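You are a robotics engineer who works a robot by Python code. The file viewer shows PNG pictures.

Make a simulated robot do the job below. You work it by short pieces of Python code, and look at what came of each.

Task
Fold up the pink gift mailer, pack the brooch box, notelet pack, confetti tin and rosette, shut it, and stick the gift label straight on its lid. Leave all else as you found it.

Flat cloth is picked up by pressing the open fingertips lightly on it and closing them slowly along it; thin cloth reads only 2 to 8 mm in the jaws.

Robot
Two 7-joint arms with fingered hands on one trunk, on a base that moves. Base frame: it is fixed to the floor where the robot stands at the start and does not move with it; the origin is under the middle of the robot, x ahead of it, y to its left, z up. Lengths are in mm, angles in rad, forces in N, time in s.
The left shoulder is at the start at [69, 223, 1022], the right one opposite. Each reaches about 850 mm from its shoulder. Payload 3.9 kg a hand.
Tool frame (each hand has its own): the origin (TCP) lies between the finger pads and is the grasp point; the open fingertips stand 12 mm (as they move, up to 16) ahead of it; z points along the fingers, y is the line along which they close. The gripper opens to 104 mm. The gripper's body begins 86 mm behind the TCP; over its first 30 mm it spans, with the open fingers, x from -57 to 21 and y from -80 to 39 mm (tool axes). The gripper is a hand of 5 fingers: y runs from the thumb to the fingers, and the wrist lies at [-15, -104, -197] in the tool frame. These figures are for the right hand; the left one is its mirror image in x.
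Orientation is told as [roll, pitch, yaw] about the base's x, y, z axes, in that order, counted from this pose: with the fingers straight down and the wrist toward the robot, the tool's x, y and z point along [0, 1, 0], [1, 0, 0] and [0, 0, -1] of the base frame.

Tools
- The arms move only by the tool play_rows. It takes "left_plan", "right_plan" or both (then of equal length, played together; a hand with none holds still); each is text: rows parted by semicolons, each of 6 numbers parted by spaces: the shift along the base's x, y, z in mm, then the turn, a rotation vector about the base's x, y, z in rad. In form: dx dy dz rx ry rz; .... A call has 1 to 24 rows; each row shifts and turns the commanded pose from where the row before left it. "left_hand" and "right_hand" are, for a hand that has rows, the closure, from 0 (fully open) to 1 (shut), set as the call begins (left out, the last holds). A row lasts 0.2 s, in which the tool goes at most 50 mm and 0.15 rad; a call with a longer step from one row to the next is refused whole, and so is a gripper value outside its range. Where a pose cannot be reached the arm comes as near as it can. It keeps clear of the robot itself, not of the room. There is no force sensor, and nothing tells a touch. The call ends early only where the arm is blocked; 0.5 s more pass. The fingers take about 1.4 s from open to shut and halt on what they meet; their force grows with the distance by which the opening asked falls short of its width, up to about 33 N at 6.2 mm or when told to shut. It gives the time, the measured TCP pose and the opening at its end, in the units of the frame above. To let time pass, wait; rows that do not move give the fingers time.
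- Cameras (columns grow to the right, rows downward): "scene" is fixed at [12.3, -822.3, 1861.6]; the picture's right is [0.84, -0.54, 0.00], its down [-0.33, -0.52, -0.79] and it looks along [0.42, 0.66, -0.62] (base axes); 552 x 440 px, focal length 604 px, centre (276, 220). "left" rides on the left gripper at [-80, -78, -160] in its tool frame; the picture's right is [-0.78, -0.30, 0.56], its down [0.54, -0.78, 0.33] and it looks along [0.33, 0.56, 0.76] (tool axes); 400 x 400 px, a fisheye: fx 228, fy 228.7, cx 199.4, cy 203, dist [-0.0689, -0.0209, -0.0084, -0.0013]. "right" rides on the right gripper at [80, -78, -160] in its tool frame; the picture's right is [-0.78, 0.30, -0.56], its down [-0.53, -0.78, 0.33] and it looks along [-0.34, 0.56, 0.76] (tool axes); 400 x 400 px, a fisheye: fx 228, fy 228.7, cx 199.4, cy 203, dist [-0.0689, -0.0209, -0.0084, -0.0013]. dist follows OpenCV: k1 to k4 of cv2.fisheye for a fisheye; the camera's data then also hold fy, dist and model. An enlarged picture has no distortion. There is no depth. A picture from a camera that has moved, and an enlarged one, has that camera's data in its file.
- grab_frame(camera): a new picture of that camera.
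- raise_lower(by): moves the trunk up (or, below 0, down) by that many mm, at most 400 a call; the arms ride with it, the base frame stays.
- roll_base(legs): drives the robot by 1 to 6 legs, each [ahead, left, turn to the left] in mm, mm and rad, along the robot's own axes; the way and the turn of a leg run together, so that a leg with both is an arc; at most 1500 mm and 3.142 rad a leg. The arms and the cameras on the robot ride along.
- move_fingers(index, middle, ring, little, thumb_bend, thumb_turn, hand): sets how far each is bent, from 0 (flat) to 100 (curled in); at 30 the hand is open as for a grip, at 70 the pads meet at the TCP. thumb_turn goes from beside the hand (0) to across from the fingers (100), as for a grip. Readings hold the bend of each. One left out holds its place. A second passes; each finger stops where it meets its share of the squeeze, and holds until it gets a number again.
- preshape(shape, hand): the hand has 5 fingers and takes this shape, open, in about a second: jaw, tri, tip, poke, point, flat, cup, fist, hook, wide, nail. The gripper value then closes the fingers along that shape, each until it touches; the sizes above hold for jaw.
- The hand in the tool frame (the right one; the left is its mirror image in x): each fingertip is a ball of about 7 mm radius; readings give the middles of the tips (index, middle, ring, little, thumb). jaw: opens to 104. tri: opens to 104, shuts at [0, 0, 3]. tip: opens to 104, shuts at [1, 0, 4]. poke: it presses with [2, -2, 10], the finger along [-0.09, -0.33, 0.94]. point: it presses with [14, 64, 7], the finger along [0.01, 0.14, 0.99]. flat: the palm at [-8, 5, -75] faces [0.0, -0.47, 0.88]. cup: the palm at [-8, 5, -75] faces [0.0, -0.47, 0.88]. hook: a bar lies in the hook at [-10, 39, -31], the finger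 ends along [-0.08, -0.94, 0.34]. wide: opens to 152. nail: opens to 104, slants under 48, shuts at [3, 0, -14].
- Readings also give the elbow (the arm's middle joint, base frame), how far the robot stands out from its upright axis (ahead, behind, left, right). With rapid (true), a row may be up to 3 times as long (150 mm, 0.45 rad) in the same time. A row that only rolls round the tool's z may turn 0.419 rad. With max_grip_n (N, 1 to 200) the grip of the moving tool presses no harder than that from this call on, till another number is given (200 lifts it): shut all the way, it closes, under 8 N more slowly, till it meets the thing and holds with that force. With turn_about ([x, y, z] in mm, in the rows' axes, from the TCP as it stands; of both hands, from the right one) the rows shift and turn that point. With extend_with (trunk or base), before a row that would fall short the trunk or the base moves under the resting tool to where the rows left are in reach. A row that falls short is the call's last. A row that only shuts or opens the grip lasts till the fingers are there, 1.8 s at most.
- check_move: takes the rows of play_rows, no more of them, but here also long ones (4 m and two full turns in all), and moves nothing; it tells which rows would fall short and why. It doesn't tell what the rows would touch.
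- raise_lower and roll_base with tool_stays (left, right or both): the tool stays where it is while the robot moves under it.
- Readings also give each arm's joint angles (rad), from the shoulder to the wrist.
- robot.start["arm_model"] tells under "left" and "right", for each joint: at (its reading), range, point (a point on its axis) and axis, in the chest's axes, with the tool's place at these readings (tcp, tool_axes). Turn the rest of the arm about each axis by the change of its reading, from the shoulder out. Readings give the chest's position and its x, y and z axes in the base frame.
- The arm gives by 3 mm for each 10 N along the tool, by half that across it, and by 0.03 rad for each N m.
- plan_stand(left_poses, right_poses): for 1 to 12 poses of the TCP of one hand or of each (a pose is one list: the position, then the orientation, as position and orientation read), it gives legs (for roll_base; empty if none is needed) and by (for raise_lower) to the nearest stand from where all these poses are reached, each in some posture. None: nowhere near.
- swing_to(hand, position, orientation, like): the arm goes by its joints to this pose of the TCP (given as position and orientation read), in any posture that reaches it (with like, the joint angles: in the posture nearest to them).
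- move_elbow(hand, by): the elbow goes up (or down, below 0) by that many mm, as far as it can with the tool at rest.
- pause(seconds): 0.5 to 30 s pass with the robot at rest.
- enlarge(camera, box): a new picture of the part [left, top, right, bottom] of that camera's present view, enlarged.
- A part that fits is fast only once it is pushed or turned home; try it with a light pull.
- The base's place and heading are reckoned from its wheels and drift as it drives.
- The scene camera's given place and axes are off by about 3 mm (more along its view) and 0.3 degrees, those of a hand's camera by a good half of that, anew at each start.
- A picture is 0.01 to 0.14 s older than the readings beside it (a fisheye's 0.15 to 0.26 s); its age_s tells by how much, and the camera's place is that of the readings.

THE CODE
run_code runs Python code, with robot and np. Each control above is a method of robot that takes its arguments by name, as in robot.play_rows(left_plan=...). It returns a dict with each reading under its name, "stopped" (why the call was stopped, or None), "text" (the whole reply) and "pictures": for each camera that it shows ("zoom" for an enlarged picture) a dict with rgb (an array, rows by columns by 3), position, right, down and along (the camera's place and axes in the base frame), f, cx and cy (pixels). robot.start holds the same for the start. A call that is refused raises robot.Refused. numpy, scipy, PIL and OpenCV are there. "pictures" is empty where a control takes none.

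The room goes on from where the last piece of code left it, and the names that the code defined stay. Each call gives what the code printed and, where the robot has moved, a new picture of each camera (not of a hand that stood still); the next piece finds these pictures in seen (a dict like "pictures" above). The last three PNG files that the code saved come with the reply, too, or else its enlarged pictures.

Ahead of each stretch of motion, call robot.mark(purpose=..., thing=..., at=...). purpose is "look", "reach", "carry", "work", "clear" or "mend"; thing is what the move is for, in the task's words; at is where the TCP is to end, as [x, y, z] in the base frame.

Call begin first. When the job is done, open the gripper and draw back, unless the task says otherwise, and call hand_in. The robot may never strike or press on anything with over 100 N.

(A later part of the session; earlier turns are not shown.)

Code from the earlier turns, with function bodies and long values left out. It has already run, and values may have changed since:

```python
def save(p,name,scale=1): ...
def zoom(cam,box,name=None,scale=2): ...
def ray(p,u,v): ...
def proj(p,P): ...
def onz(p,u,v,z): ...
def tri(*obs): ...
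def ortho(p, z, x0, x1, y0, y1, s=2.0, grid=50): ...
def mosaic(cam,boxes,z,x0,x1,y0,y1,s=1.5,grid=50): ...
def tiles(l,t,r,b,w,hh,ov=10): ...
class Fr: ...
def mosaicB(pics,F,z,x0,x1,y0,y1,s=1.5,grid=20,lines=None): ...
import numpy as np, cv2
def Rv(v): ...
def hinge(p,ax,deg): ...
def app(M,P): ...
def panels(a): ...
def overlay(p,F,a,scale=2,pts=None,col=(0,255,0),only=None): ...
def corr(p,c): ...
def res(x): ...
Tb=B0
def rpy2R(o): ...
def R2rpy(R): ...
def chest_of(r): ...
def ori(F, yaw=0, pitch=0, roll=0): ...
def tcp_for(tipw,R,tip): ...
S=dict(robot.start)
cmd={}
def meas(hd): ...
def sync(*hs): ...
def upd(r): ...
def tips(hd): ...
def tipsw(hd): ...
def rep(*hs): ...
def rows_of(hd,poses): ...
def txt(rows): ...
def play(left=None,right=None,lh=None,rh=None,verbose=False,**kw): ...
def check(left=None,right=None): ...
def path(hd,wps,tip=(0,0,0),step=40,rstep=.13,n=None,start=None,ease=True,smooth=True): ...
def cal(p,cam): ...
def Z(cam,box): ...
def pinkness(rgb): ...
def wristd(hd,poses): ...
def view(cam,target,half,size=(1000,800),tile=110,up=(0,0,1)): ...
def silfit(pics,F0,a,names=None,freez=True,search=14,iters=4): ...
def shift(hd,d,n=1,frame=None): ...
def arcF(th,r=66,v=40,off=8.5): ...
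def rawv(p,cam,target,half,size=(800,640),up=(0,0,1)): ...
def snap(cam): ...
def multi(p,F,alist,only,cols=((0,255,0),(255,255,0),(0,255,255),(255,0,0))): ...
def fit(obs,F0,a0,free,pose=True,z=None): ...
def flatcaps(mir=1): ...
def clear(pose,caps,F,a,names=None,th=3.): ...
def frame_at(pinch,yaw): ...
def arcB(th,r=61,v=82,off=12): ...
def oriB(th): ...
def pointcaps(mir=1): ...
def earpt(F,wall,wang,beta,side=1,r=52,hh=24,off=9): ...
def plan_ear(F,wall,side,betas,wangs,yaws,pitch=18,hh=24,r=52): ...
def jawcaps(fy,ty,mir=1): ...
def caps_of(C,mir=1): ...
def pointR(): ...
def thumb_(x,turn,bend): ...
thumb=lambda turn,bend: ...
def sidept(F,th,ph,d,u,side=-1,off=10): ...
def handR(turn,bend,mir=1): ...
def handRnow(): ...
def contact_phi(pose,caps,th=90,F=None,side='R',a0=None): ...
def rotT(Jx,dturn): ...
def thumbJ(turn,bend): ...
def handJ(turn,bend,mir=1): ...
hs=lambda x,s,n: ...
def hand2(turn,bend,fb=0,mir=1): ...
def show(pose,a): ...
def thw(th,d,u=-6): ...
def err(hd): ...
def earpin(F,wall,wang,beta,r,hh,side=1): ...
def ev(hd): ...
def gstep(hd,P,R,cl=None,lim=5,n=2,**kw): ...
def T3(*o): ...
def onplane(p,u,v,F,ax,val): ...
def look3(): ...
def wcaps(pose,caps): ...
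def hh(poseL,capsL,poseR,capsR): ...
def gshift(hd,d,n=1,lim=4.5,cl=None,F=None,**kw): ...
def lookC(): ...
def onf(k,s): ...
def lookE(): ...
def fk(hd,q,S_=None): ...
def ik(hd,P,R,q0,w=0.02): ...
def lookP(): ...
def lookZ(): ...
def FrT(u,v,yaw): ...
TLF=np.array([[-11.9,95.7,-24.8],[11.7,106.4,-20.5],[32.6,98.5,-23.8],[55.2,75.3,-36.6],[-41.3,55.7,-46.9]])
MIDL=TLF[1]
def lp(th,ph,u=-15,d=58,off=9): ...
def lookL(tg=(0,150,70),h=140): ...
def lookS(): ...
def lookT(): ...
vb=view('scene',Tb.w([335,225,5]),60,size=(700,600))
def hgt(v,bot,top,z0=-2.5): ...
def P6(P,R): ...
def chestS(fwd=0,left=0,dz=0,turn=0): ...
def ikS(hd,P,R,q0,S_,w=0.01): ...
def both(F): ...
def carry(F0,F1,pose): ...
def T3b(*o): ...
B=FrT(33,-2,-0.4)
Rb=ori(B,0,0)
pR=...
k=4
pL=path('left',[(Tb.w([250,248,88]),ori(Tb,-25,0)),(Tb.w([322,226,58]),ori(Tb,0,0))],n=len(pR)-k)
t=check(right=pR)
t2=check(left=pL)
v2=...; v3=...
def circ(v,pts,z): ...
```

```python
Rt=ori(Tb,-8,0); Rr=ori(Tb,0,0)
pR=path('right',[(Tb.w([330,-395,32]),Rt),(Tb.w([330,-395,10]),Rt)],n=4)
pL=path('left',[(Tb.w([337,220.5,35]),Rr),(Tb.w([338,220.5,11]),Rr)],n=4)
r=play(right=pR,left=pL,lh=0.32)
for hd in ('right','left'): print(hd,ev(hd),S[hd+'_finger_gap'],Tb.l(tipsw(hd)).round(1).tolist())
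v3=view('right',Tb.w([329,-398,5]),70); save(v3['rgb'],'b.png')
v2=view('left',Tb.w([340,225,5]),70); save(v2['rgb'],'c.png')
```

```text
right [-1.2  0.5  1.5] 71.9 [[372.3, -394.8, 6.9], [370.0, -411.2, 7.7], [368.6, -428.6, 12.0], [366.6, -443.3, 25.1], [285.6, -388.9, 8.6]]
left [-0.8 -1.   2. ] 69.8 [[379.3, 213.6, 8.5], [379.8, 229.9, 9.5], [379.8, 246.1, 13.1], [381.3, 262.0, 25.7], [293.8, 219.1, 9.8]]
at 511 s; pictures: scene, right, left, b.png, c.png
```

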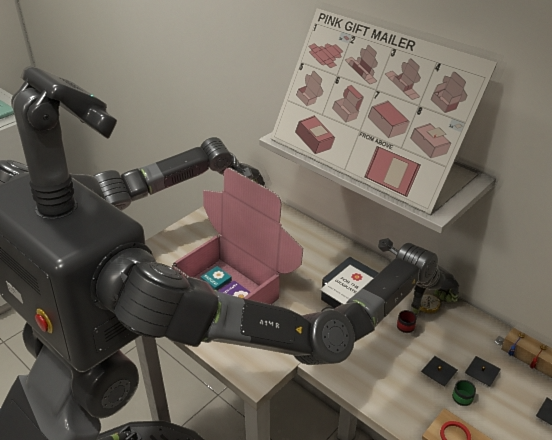

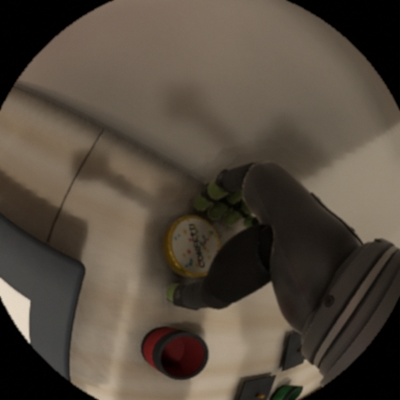

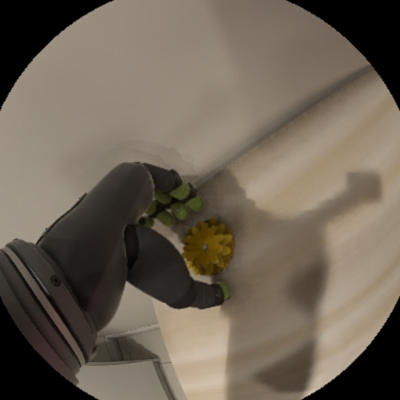

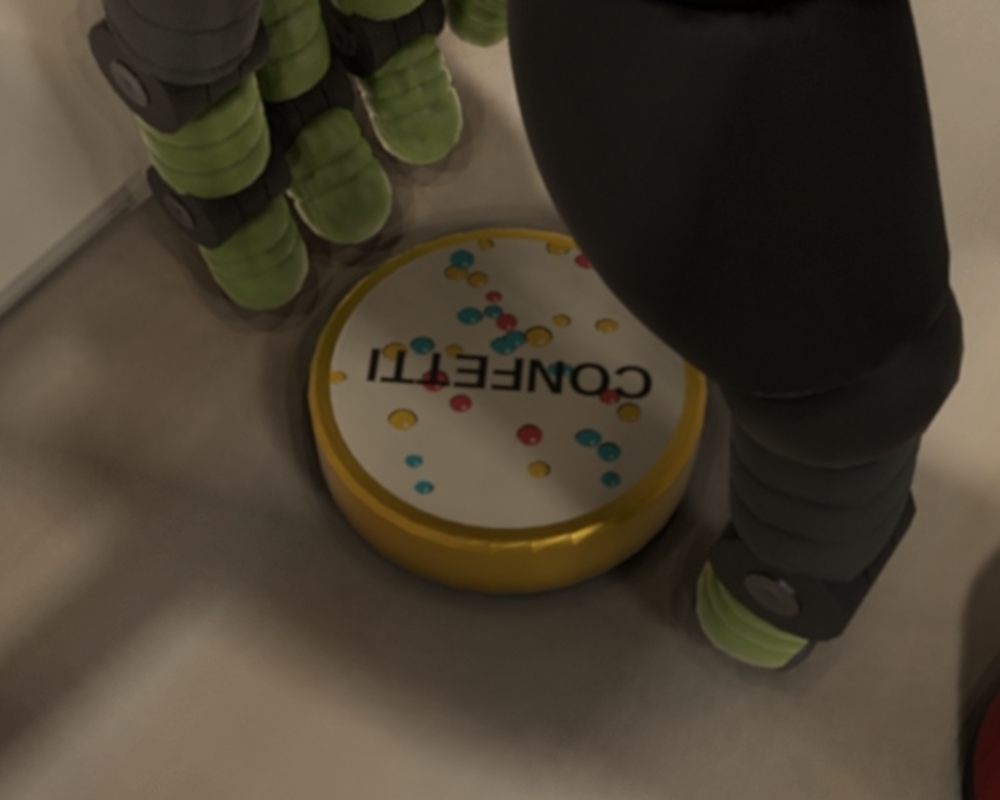

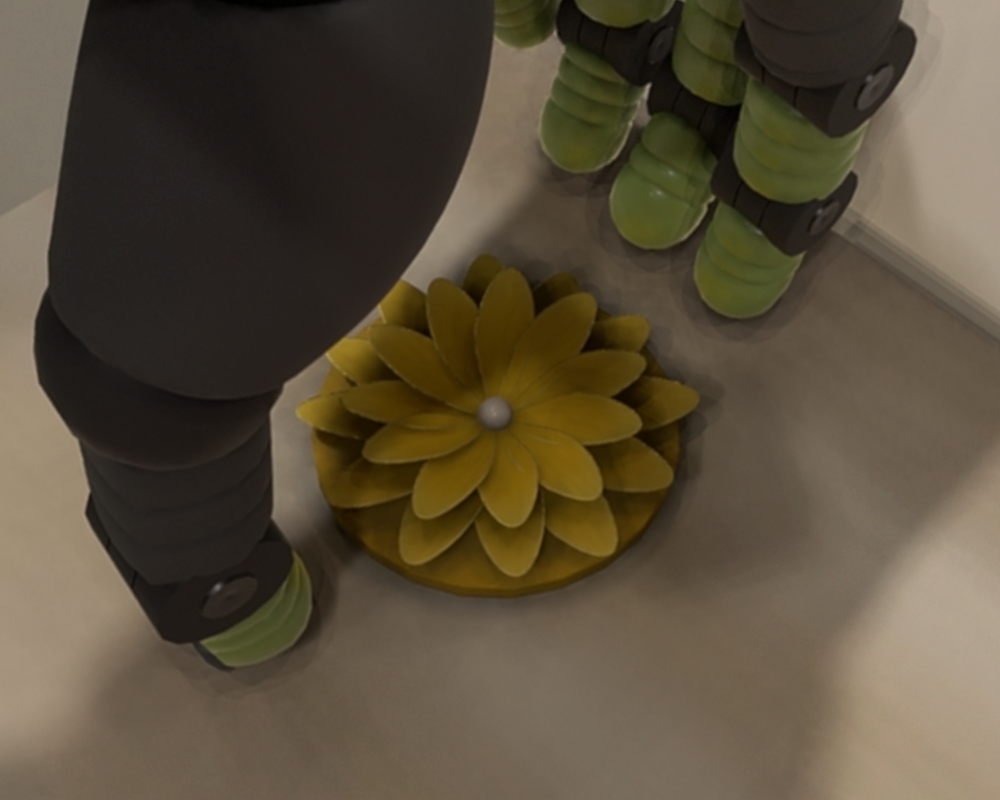

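```python
pR=path('right',[(Tb.w([330,-395,7.5]),Rt)],n=2,ease=False)
pL=path('left',[(Tb.w([340,221.5,7.0]),Rr)],n=2,ease=False)
r=play(right=pR+[pR[-1]]*3,left=pL+[pL[-1]]*3,lh=1.0,rh=1.0,max_grip_n=6)
for hd in ('right','left'): print(hd,ev(hd),S[hd+'_finger_gap'],Tb.l(tipsw(hd)).round(1).tolist())
v3=view('right',Tb.w([329,-398,5]),70); save(v3['rgb'],'b.png')
v2=view('left',Tb.w([340,225,5]),70); save(v2['rgb'],'c.png')
```

```text
right [-1.5 -0.6  3.3] 48.7 [[360.1, -394.3, 6.9], [357.6, -409.8, 7.2], [350.2, -427.6, 10.9], [364.8, -443.8, 23.3], [295.4, -389.9, 7.5]]
left [ 0.6 -1.2  2.9] 47.7 [[369.9, 213.9, 5.7], [371.6, 231.5, 6.2], [364.7, 247.0, 11.1], [365.1, 262.7, 22.1], [305.1, 220.6, 6.2]]
at 513 s; pictures: scene, right, left, b.png, c.png
```

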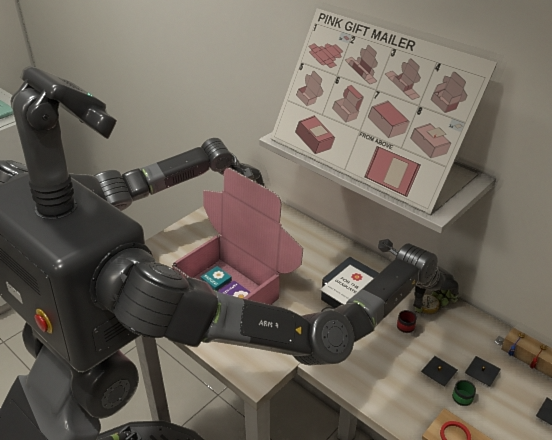

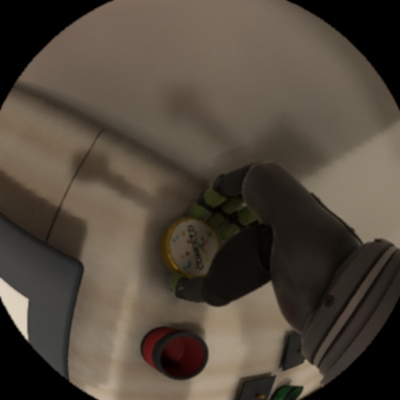

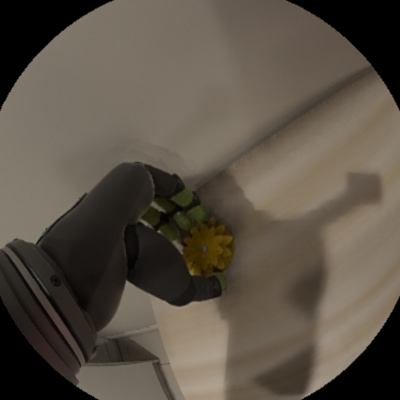

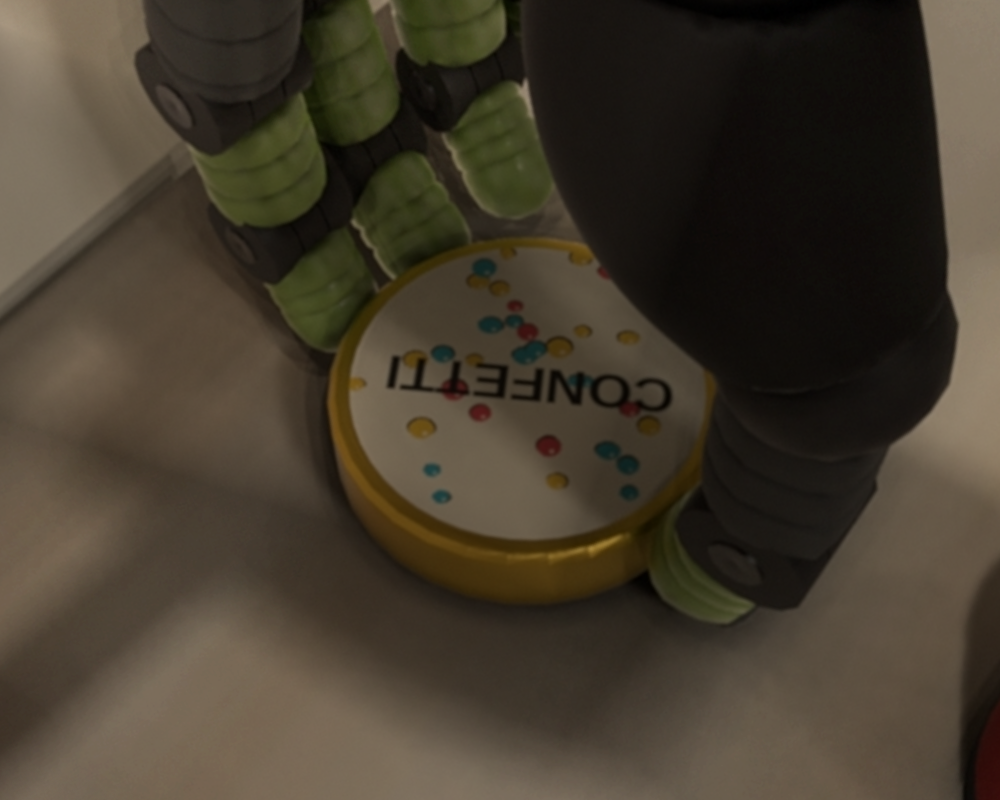

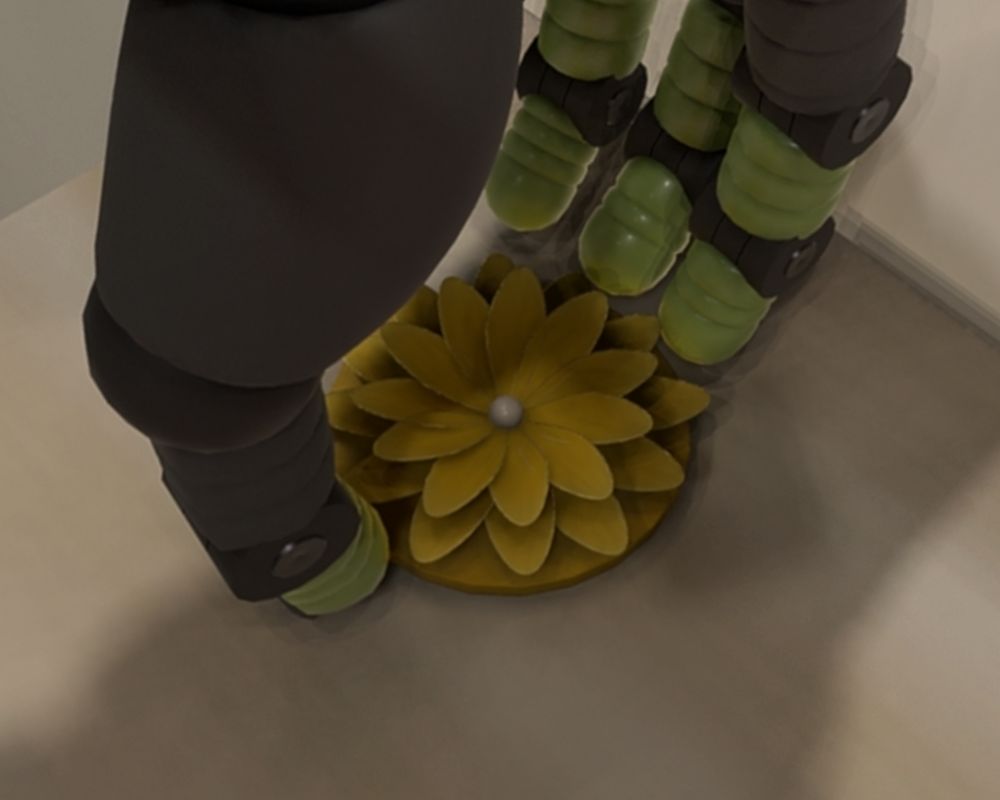

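```python
robot.mark(purpose='carry',thing='confetti tin',at=[float(x) for x in B.w([6,-40,22])])
pR=path('right',[(Tb.w([328,-396,22]),Rt),(Tb.w([322,-397,58]),Rt)],n=5)
pL=path('left',[(Tb.w([339,221.5,20]),Rr),(Tb.w([330,226,45]),Rr)],n=5)
r=play(right=pR,left=pL)
for hd in ('right','left'): print(hd,ev(hd),S[hd+'_finger_gap'])
v3=view('right',cmd['right'][0],70); save(v3['rgb'],'b.png')
v2=view('left',cmd['left'][0],70); save(v2['rgb'],'c.png')
```

```text
right [-3.3  0.4  0.1] 48.2
left [ 0.9 -1.8  3.1] 45.6
at 514 s; pictures: scene, right, left, b.png, c.png
```

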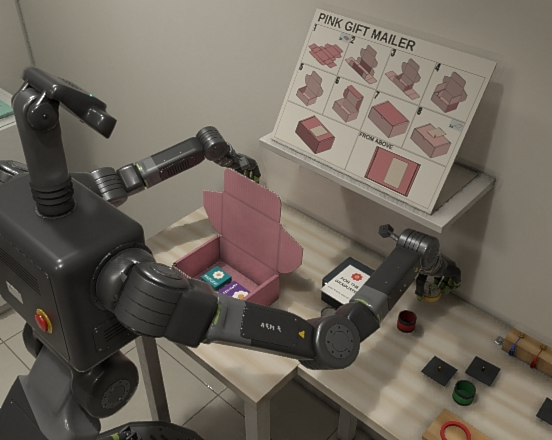

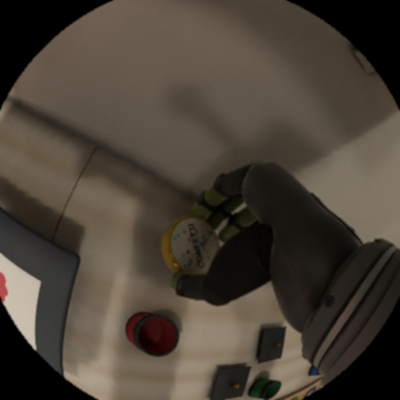

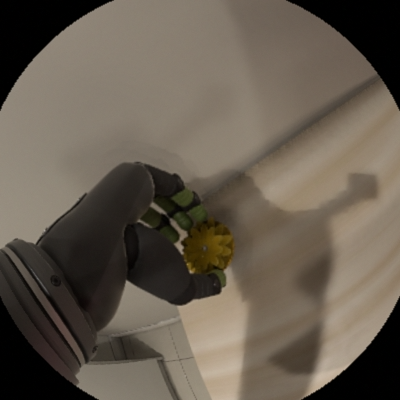

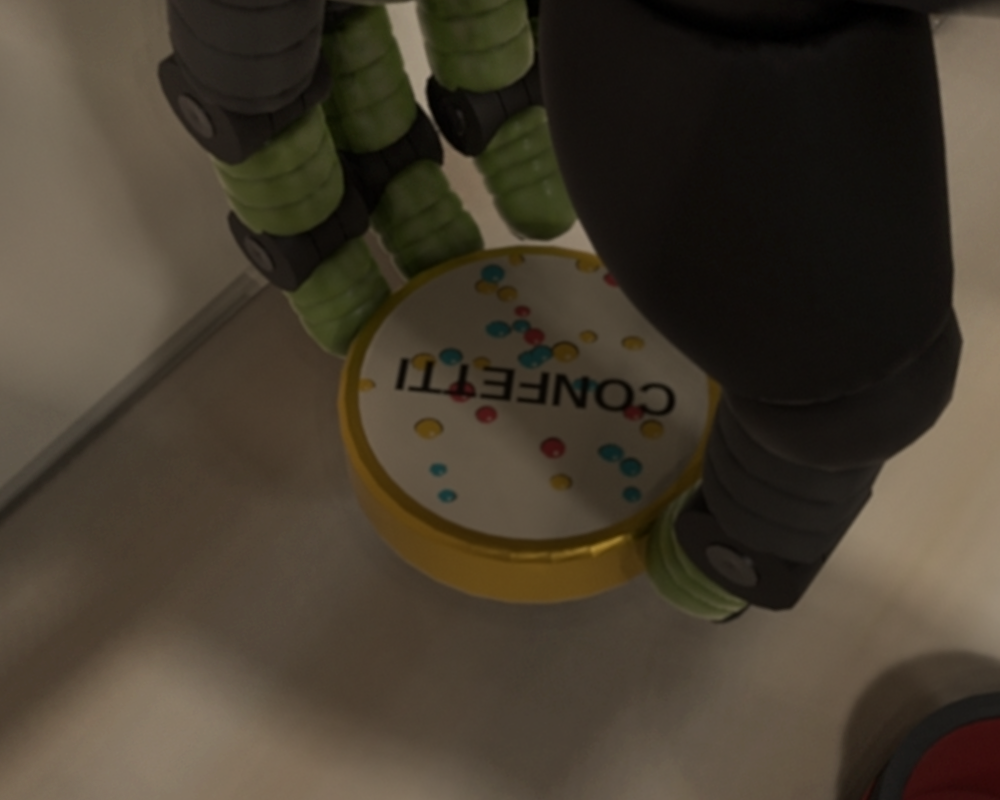

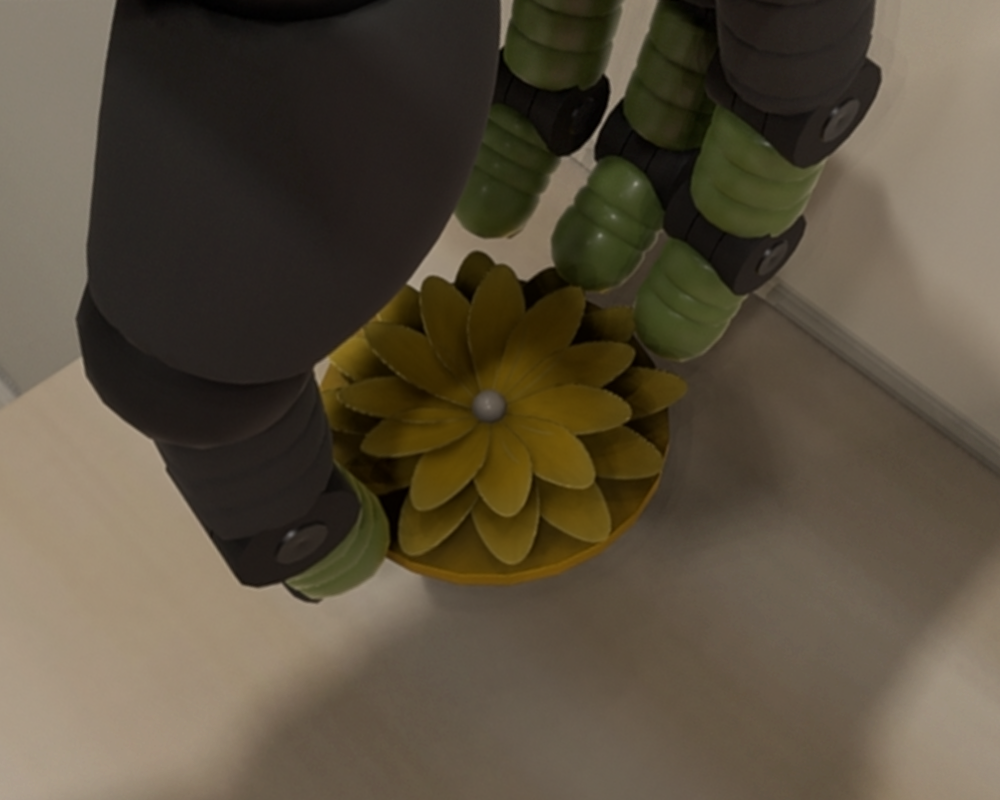

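```python
pR=path('right',[(Tb.w([200,-399,66]),Rt),(Tb.w([85,-365,92]),ori(Tb,-4,0)),(Tb.w([30,-225,112]),Rb),(B.w([2,-110,112]),Rb),(B.w([7,-39,88]),Rb)],step=40)
pL=path('left',[(Tb.w([235,255,85]),ori(Tb,-20,0)),(Tb.w([120,258,105]),ori(Tb,-20,0)),(Tb.w([35,215,112]),ori(Tb,-15,0))],n=len(pR))
t=check(right=pR,left=pL)
if 'every row' in t['text']:
    r=play(right=pR,left=pL)
    for hd in ('right','left'): print(hd,ev(hd),S[hd+'_finger_gap'],Tb.l(S[hd+'_elbow']))
    lookL((0,-20,40),150)
```

```text
every row is in reach
left fingertips at the last pose, as now bent (base frame): [[462.0, 355.0, 891.0], [462.0, 372.0, 891.0], [456.0, 387.0, 895.0], [458.0, 402.0, 907.0], [400.0, 360.0, 892.0]]
right fingertips at the last pose, as now bent (base frame): [[531.0, 128.0, 869.0], [534.0, 111.0, 869.0], [533.0, 93.0, 873.0], [555.0, 83.0, 885.0], [471.0, 106.0, 870.0]]
right [-3.6  0.7  1.1] 47.6 [-120.9 -308.3  130.4]
left [-0.8  1.3  0.1] 45.1 [-221.2  476.3  181.8]
at 518 s; pictures: scene, right, left, a.png, b.png, c.png
```

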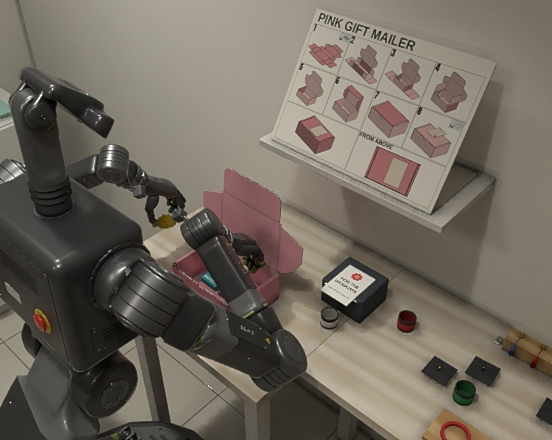

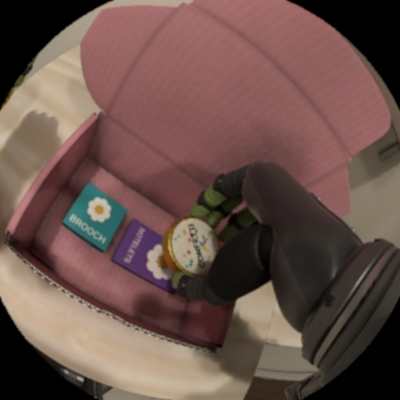

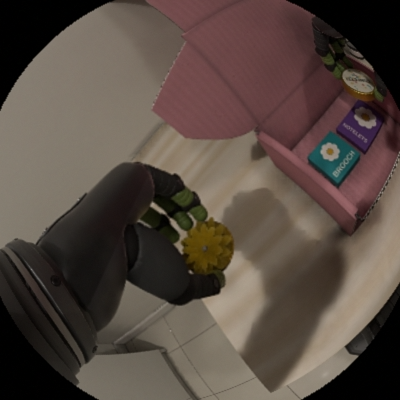

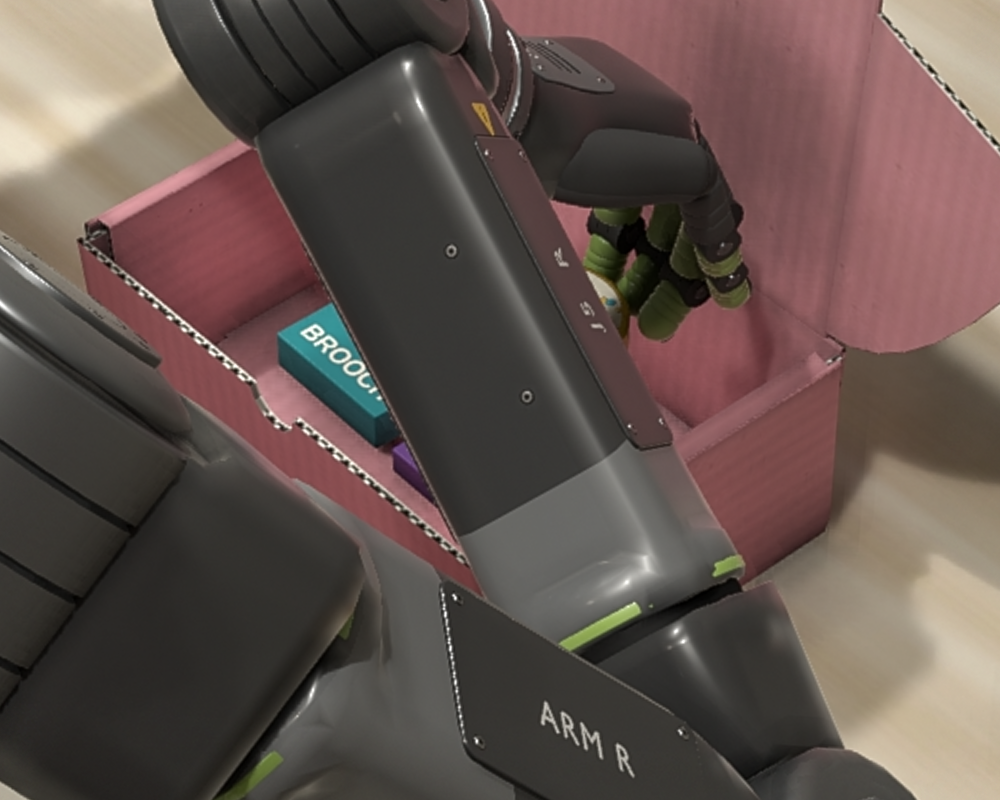

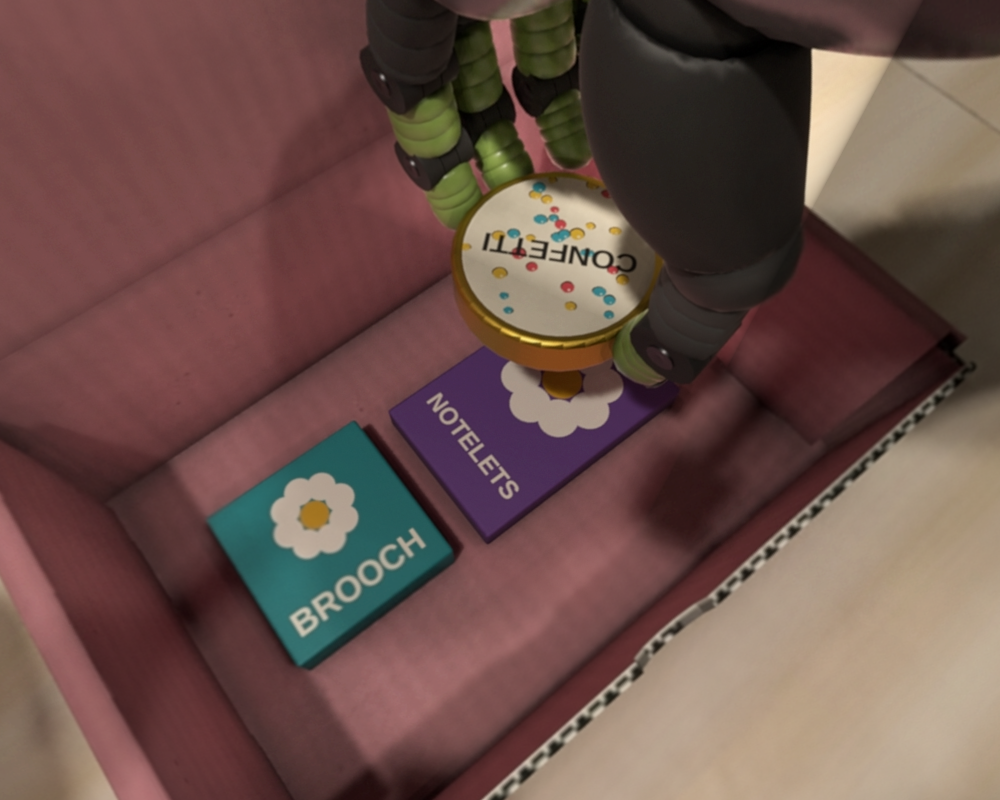

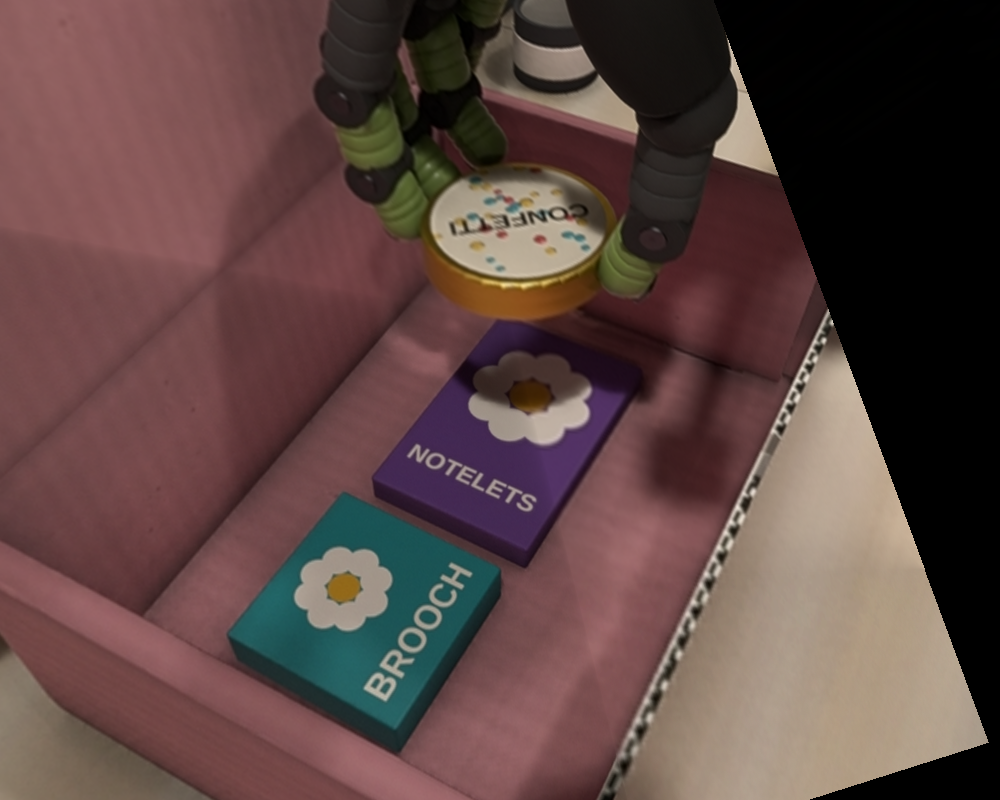

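```python
r=play(right=path('right',[(B.w([6.5,-36,50]),Rb),(B.w([6,-36,21]),Rb)],n=5)); print(ev('right'),Tb.l(S['right_elbow']),B.l(meas('right')[0]))
v2=view('left',B.w([0,-30,20]),80); save(v2['rgb'],'c.png')
print([onplane(v2,*p,B,2,14) for p in [(0,0)]])
```

```text
[-1.9  0.3  2.3] [-153.7 -325.8  116.2] [  4.1 -35.8  23.3]
[array([135.3, -82.2,  14. ])]
at 520 s; pictures: scene, right, c.png
```

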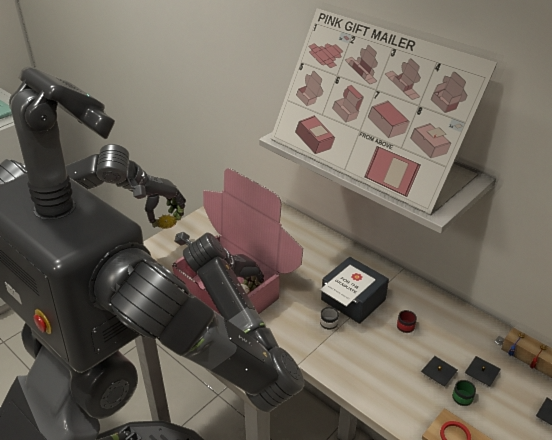

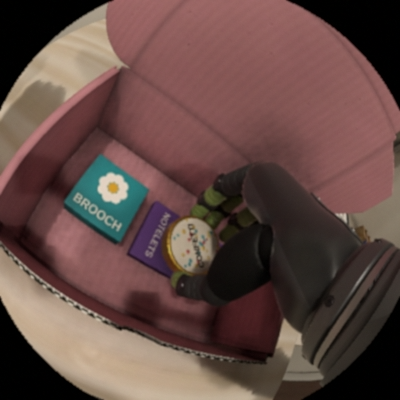

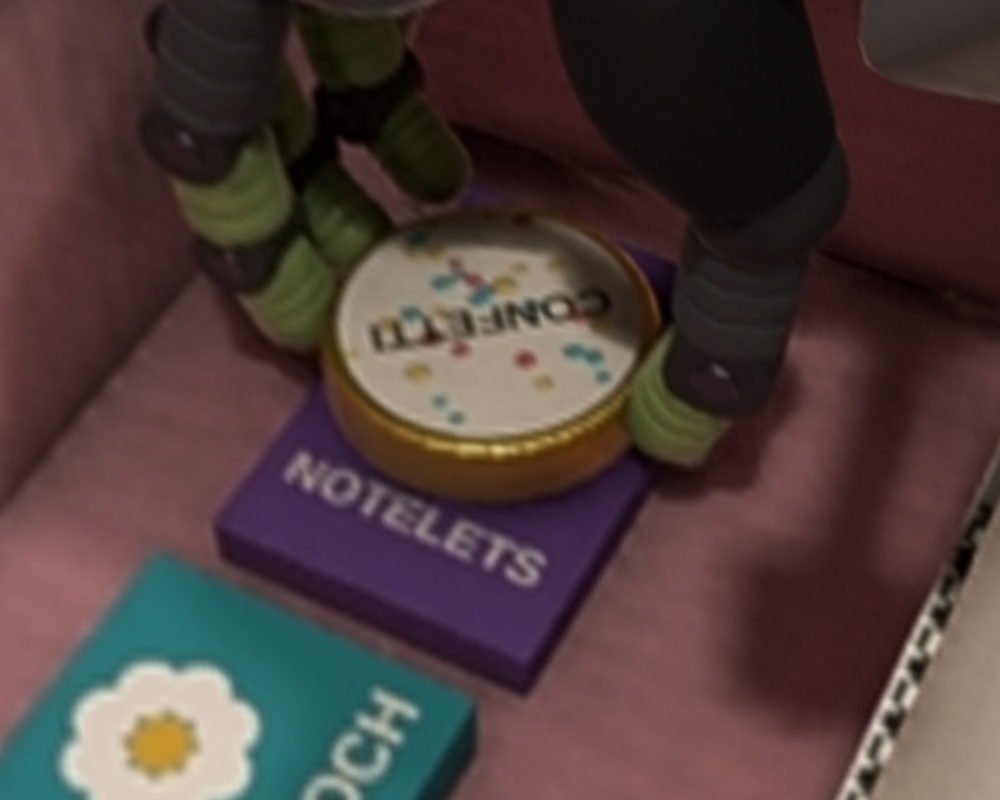

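```python
print(np.array(TLF).round(1).tolist(), MIDL)
robot.mark(purpose='clear',thing='confetti tin',at=[float(x) for x in Tb.w([45,-270,140])])
r=play(right=path('right',[(B.w([6,-36,19.5]),Rb)],n=2,ease=False),rh=0.40,max_grip_n=200); print(S['right_finger_gap'],ev('right'))
if S['right_finger_gap']<58: r=play(right=[cmd['right']]); print(S['right_finger_gap'])
pR=path('right',[(B.w([5,-36,60]),Rb),(B.w([3,-44,104]),Rb),(Tb.w([32,-170,120]),ori(Tb,0,0,10)),(Tb.w([45,-265,140]),ori(Tb,0,0,35))],step=44)
t=check(right=pR); print(len(pR))
if 'every row' in t['text']:
    r=play(right=pR[:5]); print(Tb.l(cmd['right'][0]),ev('right'))
    v2=view('left',B.w([0,0,20]),110); save(v2['rgb'],'c.png')
```

```text
[[-11.9, 95.7, -24.8], [11.7, 106.4, -20.5], [32.6, 98.5, -23.8], [55.2, 75.3, -36.6], [-41.3, 55.7, -46.9]] [ 11.7 106.4 -20.5]
63.3 [-2.4  0.   0.2]
every row is in reach
right fingertips at the last pose, as now bent (base frame): [[601.0, -84.0, 924.0], [604.0, -98.0, 914.0], [608.0, -113.0, 908.0], [616.0, -130.0, 910.0], [527.0, -110.0, 921.0]]
10
[  31.5 -138.5  116.9] [-3.1 -1.9  0.4]
at 523 s; pictures: scene, right, c.png
```

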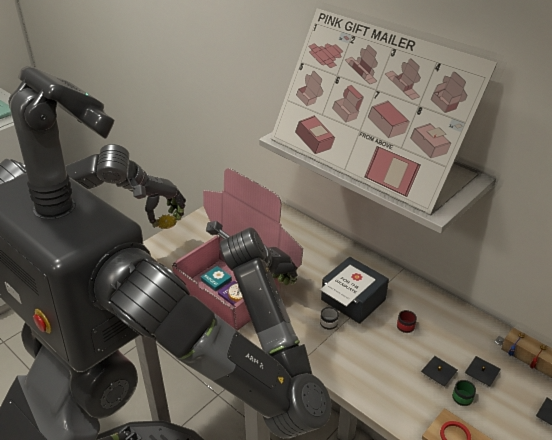

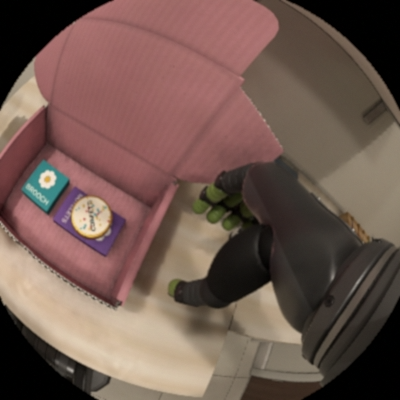

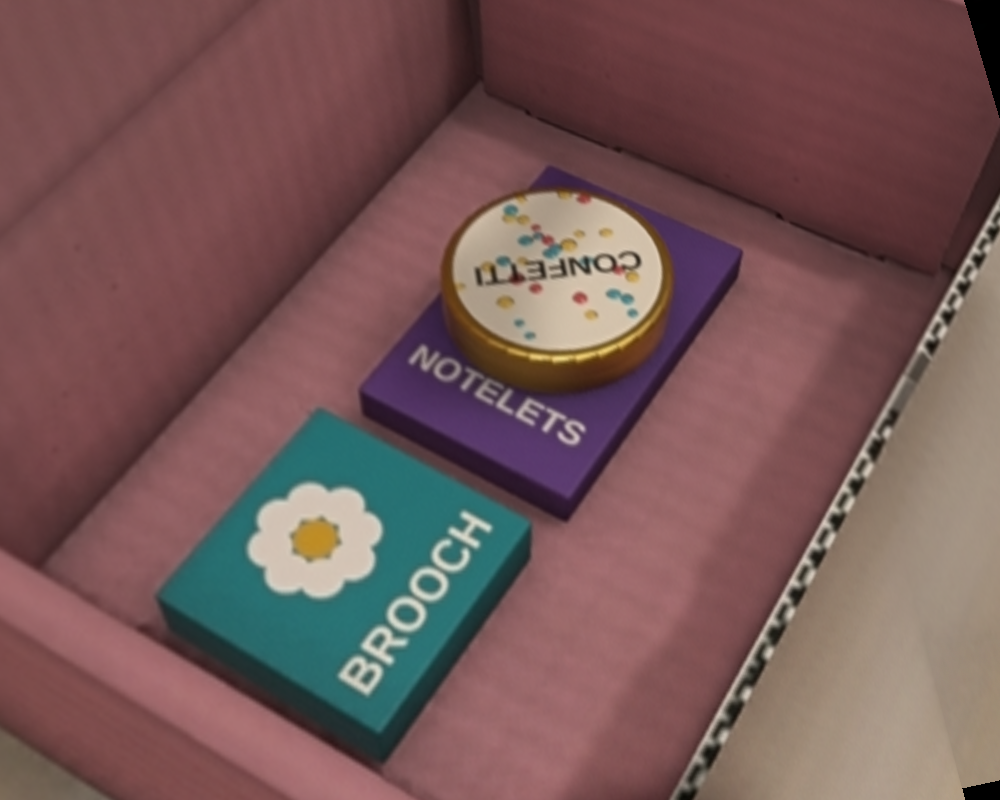

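```python
Q=np.array([onplane(v2,*p,B,2,14) for p in [(318,407),(530,521),(380,735),(158,594)]]); cb=Q.mean(0); print(Q.tolist(),cb)
print('box (L cam) inner floor',onplane(v2,481,84,B,2,0),onplane(v2,938,272,B,2,0))
Rr=ori(B,-8,0)
robot.mark(purpose='carry',thing='rosette',at=[float(x) for x in B.w([cb[0],cb[1]-4,27])])
pL=path('left',[(B.w([0,110,112]),ori(B,-10,0)),(B.w([cb[0]-3,cb[1],100]),Rr),(B.w([cb[0]-2,cb[1]-5,60]),Rr)],step=36)
t=check(left=pL,right=pR[5:])
if 'every row' in t['text']:
    r=play(left=pL,right=pR[5:]); rep('left','right')
    v2=view('left',B.w([0,30,30]),110); save(v2['rgb'],'c.png')
    v1=view('scene',B.w([0,30,50]),130); save(v1['rgb'],'a.png')
```

```text
[[36.4, 18.7, 14.0], [-19.4, 20.4, 14.0], [-18.6, 76.7, 14.0], [37.4, 74.3, 14.0]] [ 8.9 47.5 14. ]
box (L cam) inner floor [  68.7 -105.5    0. ] [ -67.7 -104.1    0. ]
every row is in reach
left fingertips at the last pose, as now bent (base frame): [[512.0, 191.0, 840.0], [511.0, 209.0, 840.0], [503.0, 223.0, 844.0], [503.0, 238.0, 856.0], [451.0, 189.0, 841.0]]
right fingertips at the last pose, as now bent (base frame): [[601.0, -84.0, 924.0], [604.0, -98.0, 914.0], [608.0, -113.0, 908.0], [616.0, -130.0, 910.0], [527.0, -110.0, 921.0]]
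left TCP(T) [40.6 41.7 63.3] err [0.4 1.2 2.3] rot mrad [5.1 0.3 0.5] gap 0.1 q [0.58, 0.34, -0.97, 2.2, 0.15, -1.78, 0.93] elbow [-144.   327.3  115.1]
    tips(T) [[43.5, 35.3, 60.0], [45.4, 52.2, 59.4], [47.3, 67.5, 64.2], [53.1, 82.8, 75.7], [32.8, 42.2, 60.9]] bend [70.0, 71.0, 71.0, 71.0, 70.0, 100.0]
right TCP(T) [  42.2 -266.3  141.1] err [-2.8 -1.3  1.1] rot mrad [-1.9 -1.   0.9] gap 63.3 q [-0.21, 1.08, 0.25, 2.22, 1.32, -0.98, 0.64] elbow [-332.1 -504.5  229.5]
    tips(T) [[80.9, -258.3, 140.7], [80.6, -272.8, 131.5], [80.2, -289.2, 125.0], [83.9, -307.3, 126.9], [2.2, -264.6, 138.2]] bend [46.0, 46.0, 46.0, 46.0, 46.0, 99.0]
at 526 s; pictures: scene, right, left, c.png, a.png
```

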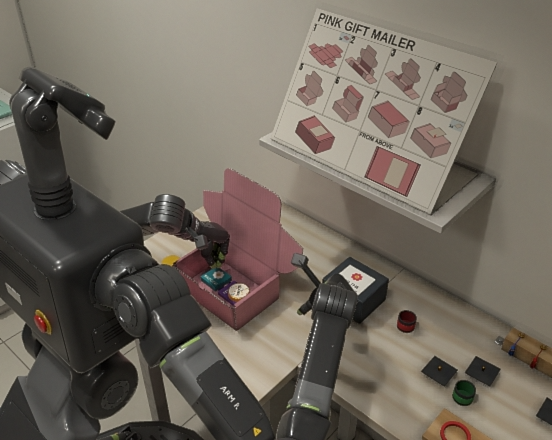

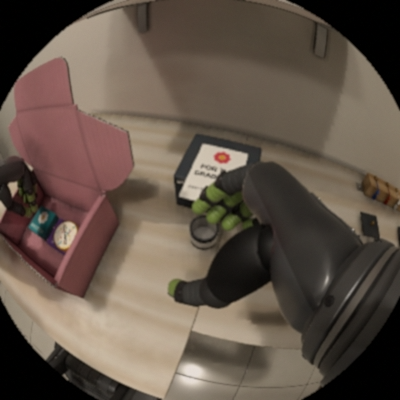

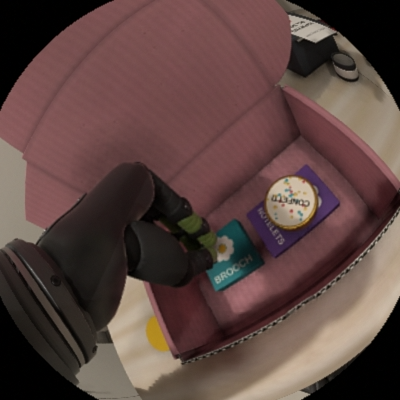

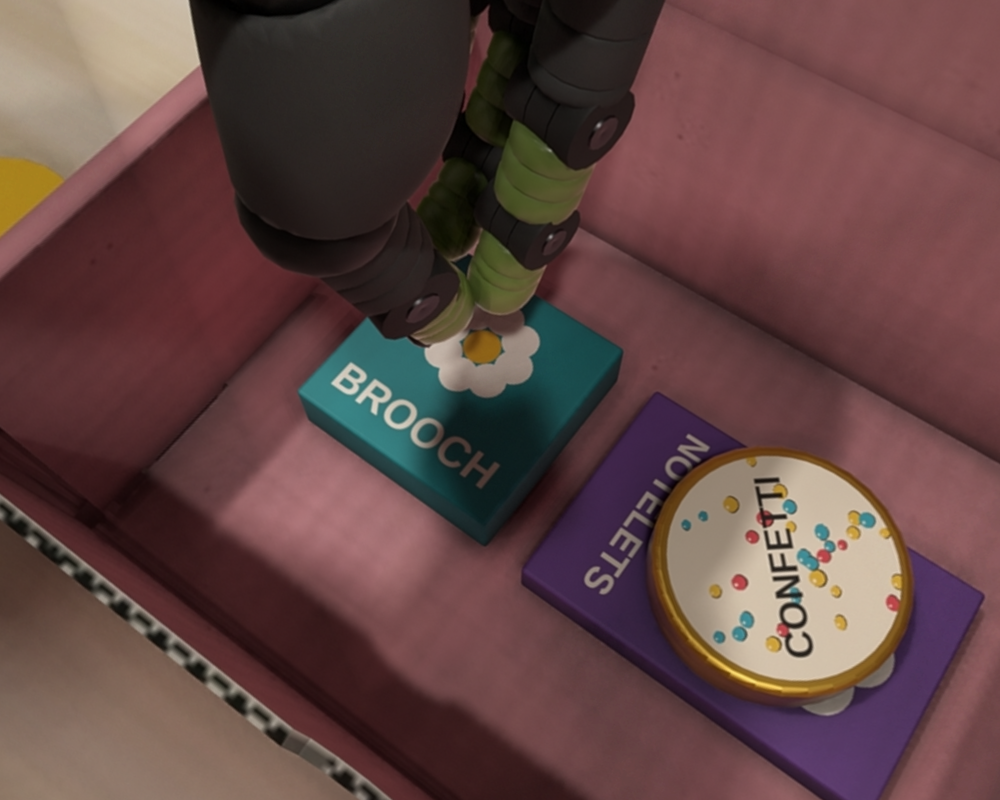

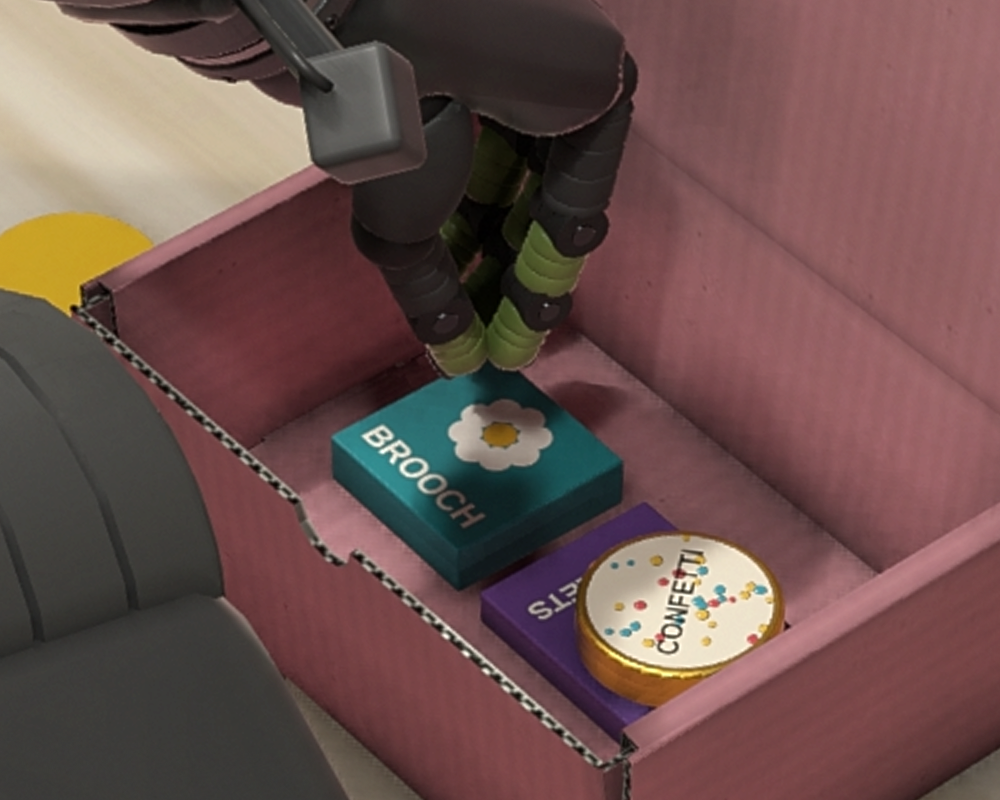

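```python
v1=view('scene',Tb.w([0,170,5]),80); save(v1['rgb'],'a.png')
v2=view('left',Tb.w([0,170,5]),80); save(v2['rgb'],'c.png')
print(S['left_bend'])
```

```text
[70.0, 71.0, 71.0, 71.0, 70.0, 100.0]
at 526 s; pictures: a.png, c.png
```

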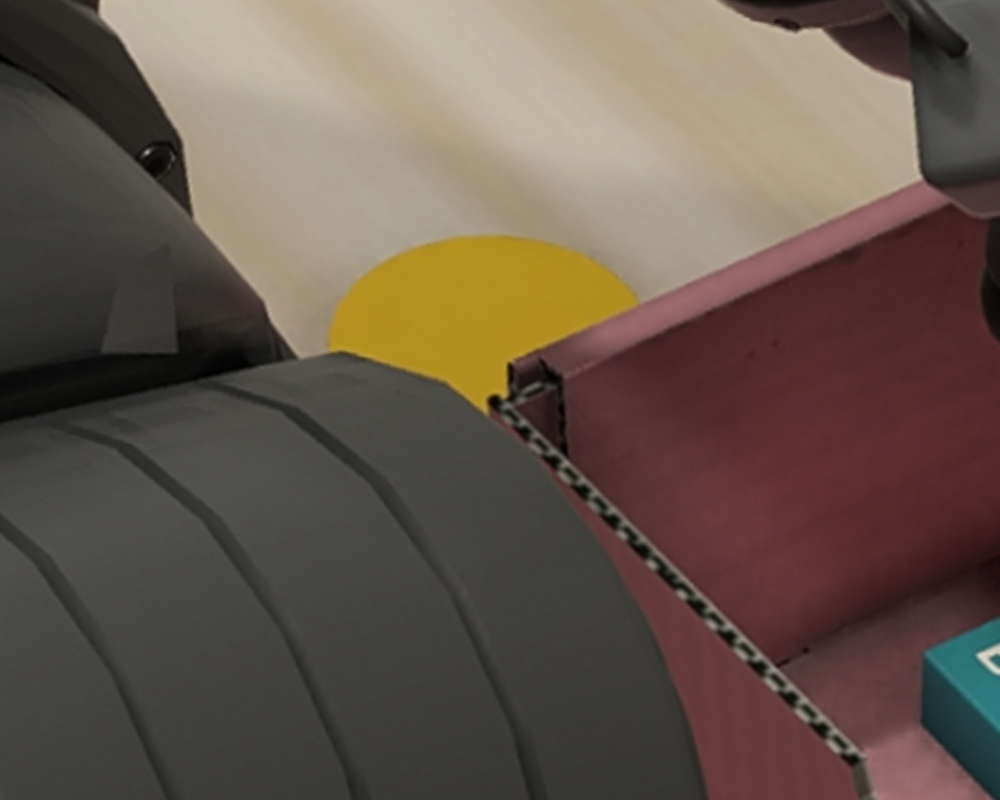

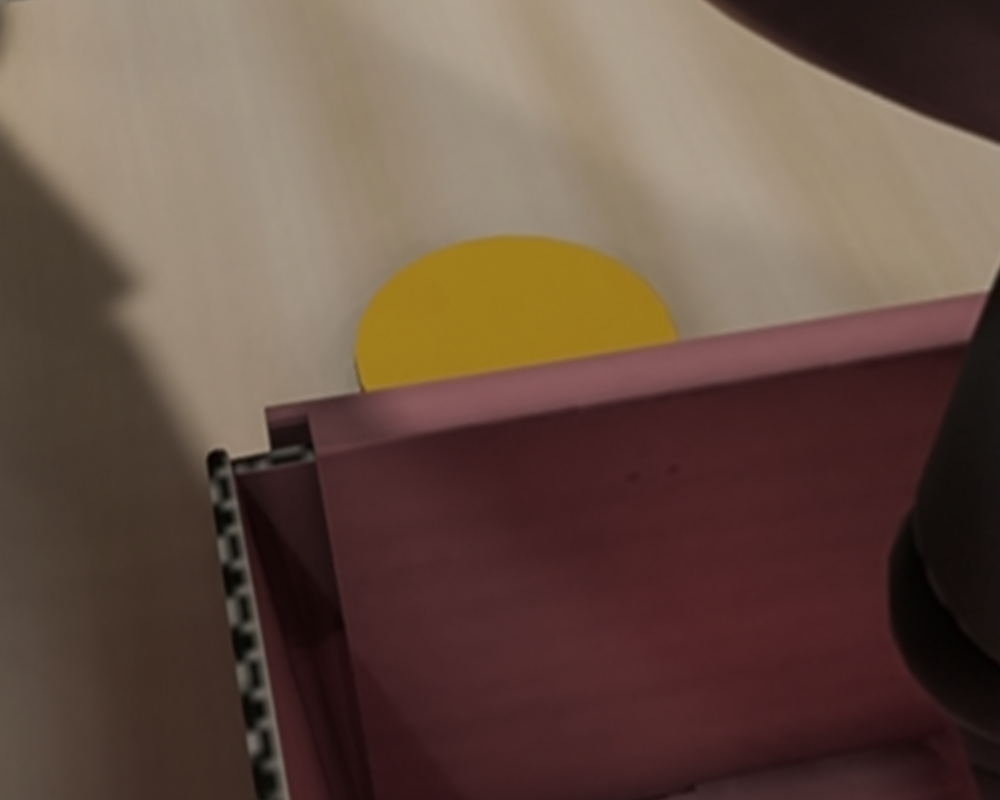

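```python
for z in (4,8,12,16):
    print(z,circ(v2,[(357,345),(380,283),(440,247),(515,236),(590,252),(650,292),(678,338),(363,388)],z),circ(v1,[(330,335),(352,288),(410,250),(490,236),(570,250),(620,280),(640,302)],z))
print(onplane(v2,268,408,Tb,2,80),onplane(v1,510,363,Tb,2,80))
Sn=S
def ikq(hd,P,R,q0=None,w=0.02):
    return ikS(hd,P,R,np.array(S[hd+'_joint angles']) if q0 is None else q0,S,w)
for y,ro,p in [(-90,55,[0,180,8]),(-75,55,[0,180,8]),(-90,50,[0,180,40]),(-45,0,[0,200,50]),(0,-60,[0,190,36]),(-20,-60,[0,190,36]),(20,-60,[0,190,36])]:
    q,e,m,d=ikq('left',Tb.w(p),ori(Tb,y,0,ro)); print(y,ro,round(e,3),round(m,2),int(d),q.round(2))
```

```text
4 (array([  5.5, 182.8]), np.float64(26.6)) (array([  7.4, 183.5]), np.float64(26.0))
8 (array([  4.6, 178.9]), np.float64(26.1)) (array([  4.8, 179.8]), np.float64(25.8))
12 (array([  3.6, 175. ]), np.float64(25.6)) (array([  2.3, 176. ]), np.float64(25.7))
16 (array([  2.6, 171.2]), np.float64(25.1)) (array([ -0.3, 172.3]), np.float64(25.7))
[-40.3 106.6  80. ] [-41.5 107.   80. ]
-90 55 0.0 0.24 301 [ 0.4  1.2 -1.3  2.3 -0.6 -0.4  0.3]
-75 55 0.0 0.18 285 [ 0.4  1.1 -1.4  2.3 -0.6 -0.8  0.3]
-90 50 0.001 0.13 272 [ 0.6  1.3 -1.4  2.4 -0.2 -0.4  0.1]
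-45 0 0.001 0.2 291 [ 0.4  1.2 -0.8  2.3  0.9 -0.9  0.2]
0 -60 0.001 0.46 362 [-0.2  0.1  0.4  2.   1.3 -1.3  0.1]
-20 -60 0.0 0.41 414 [-0.   0.2  0.3  1.8  1.4 -1.6 -0.1]
20 -60 0.001 0.29 316 [-0.5  0.7 -0.1  2.2  0.7 -0.3  1.1]
at 526 s; pictures: none, as the robot has not moved
```

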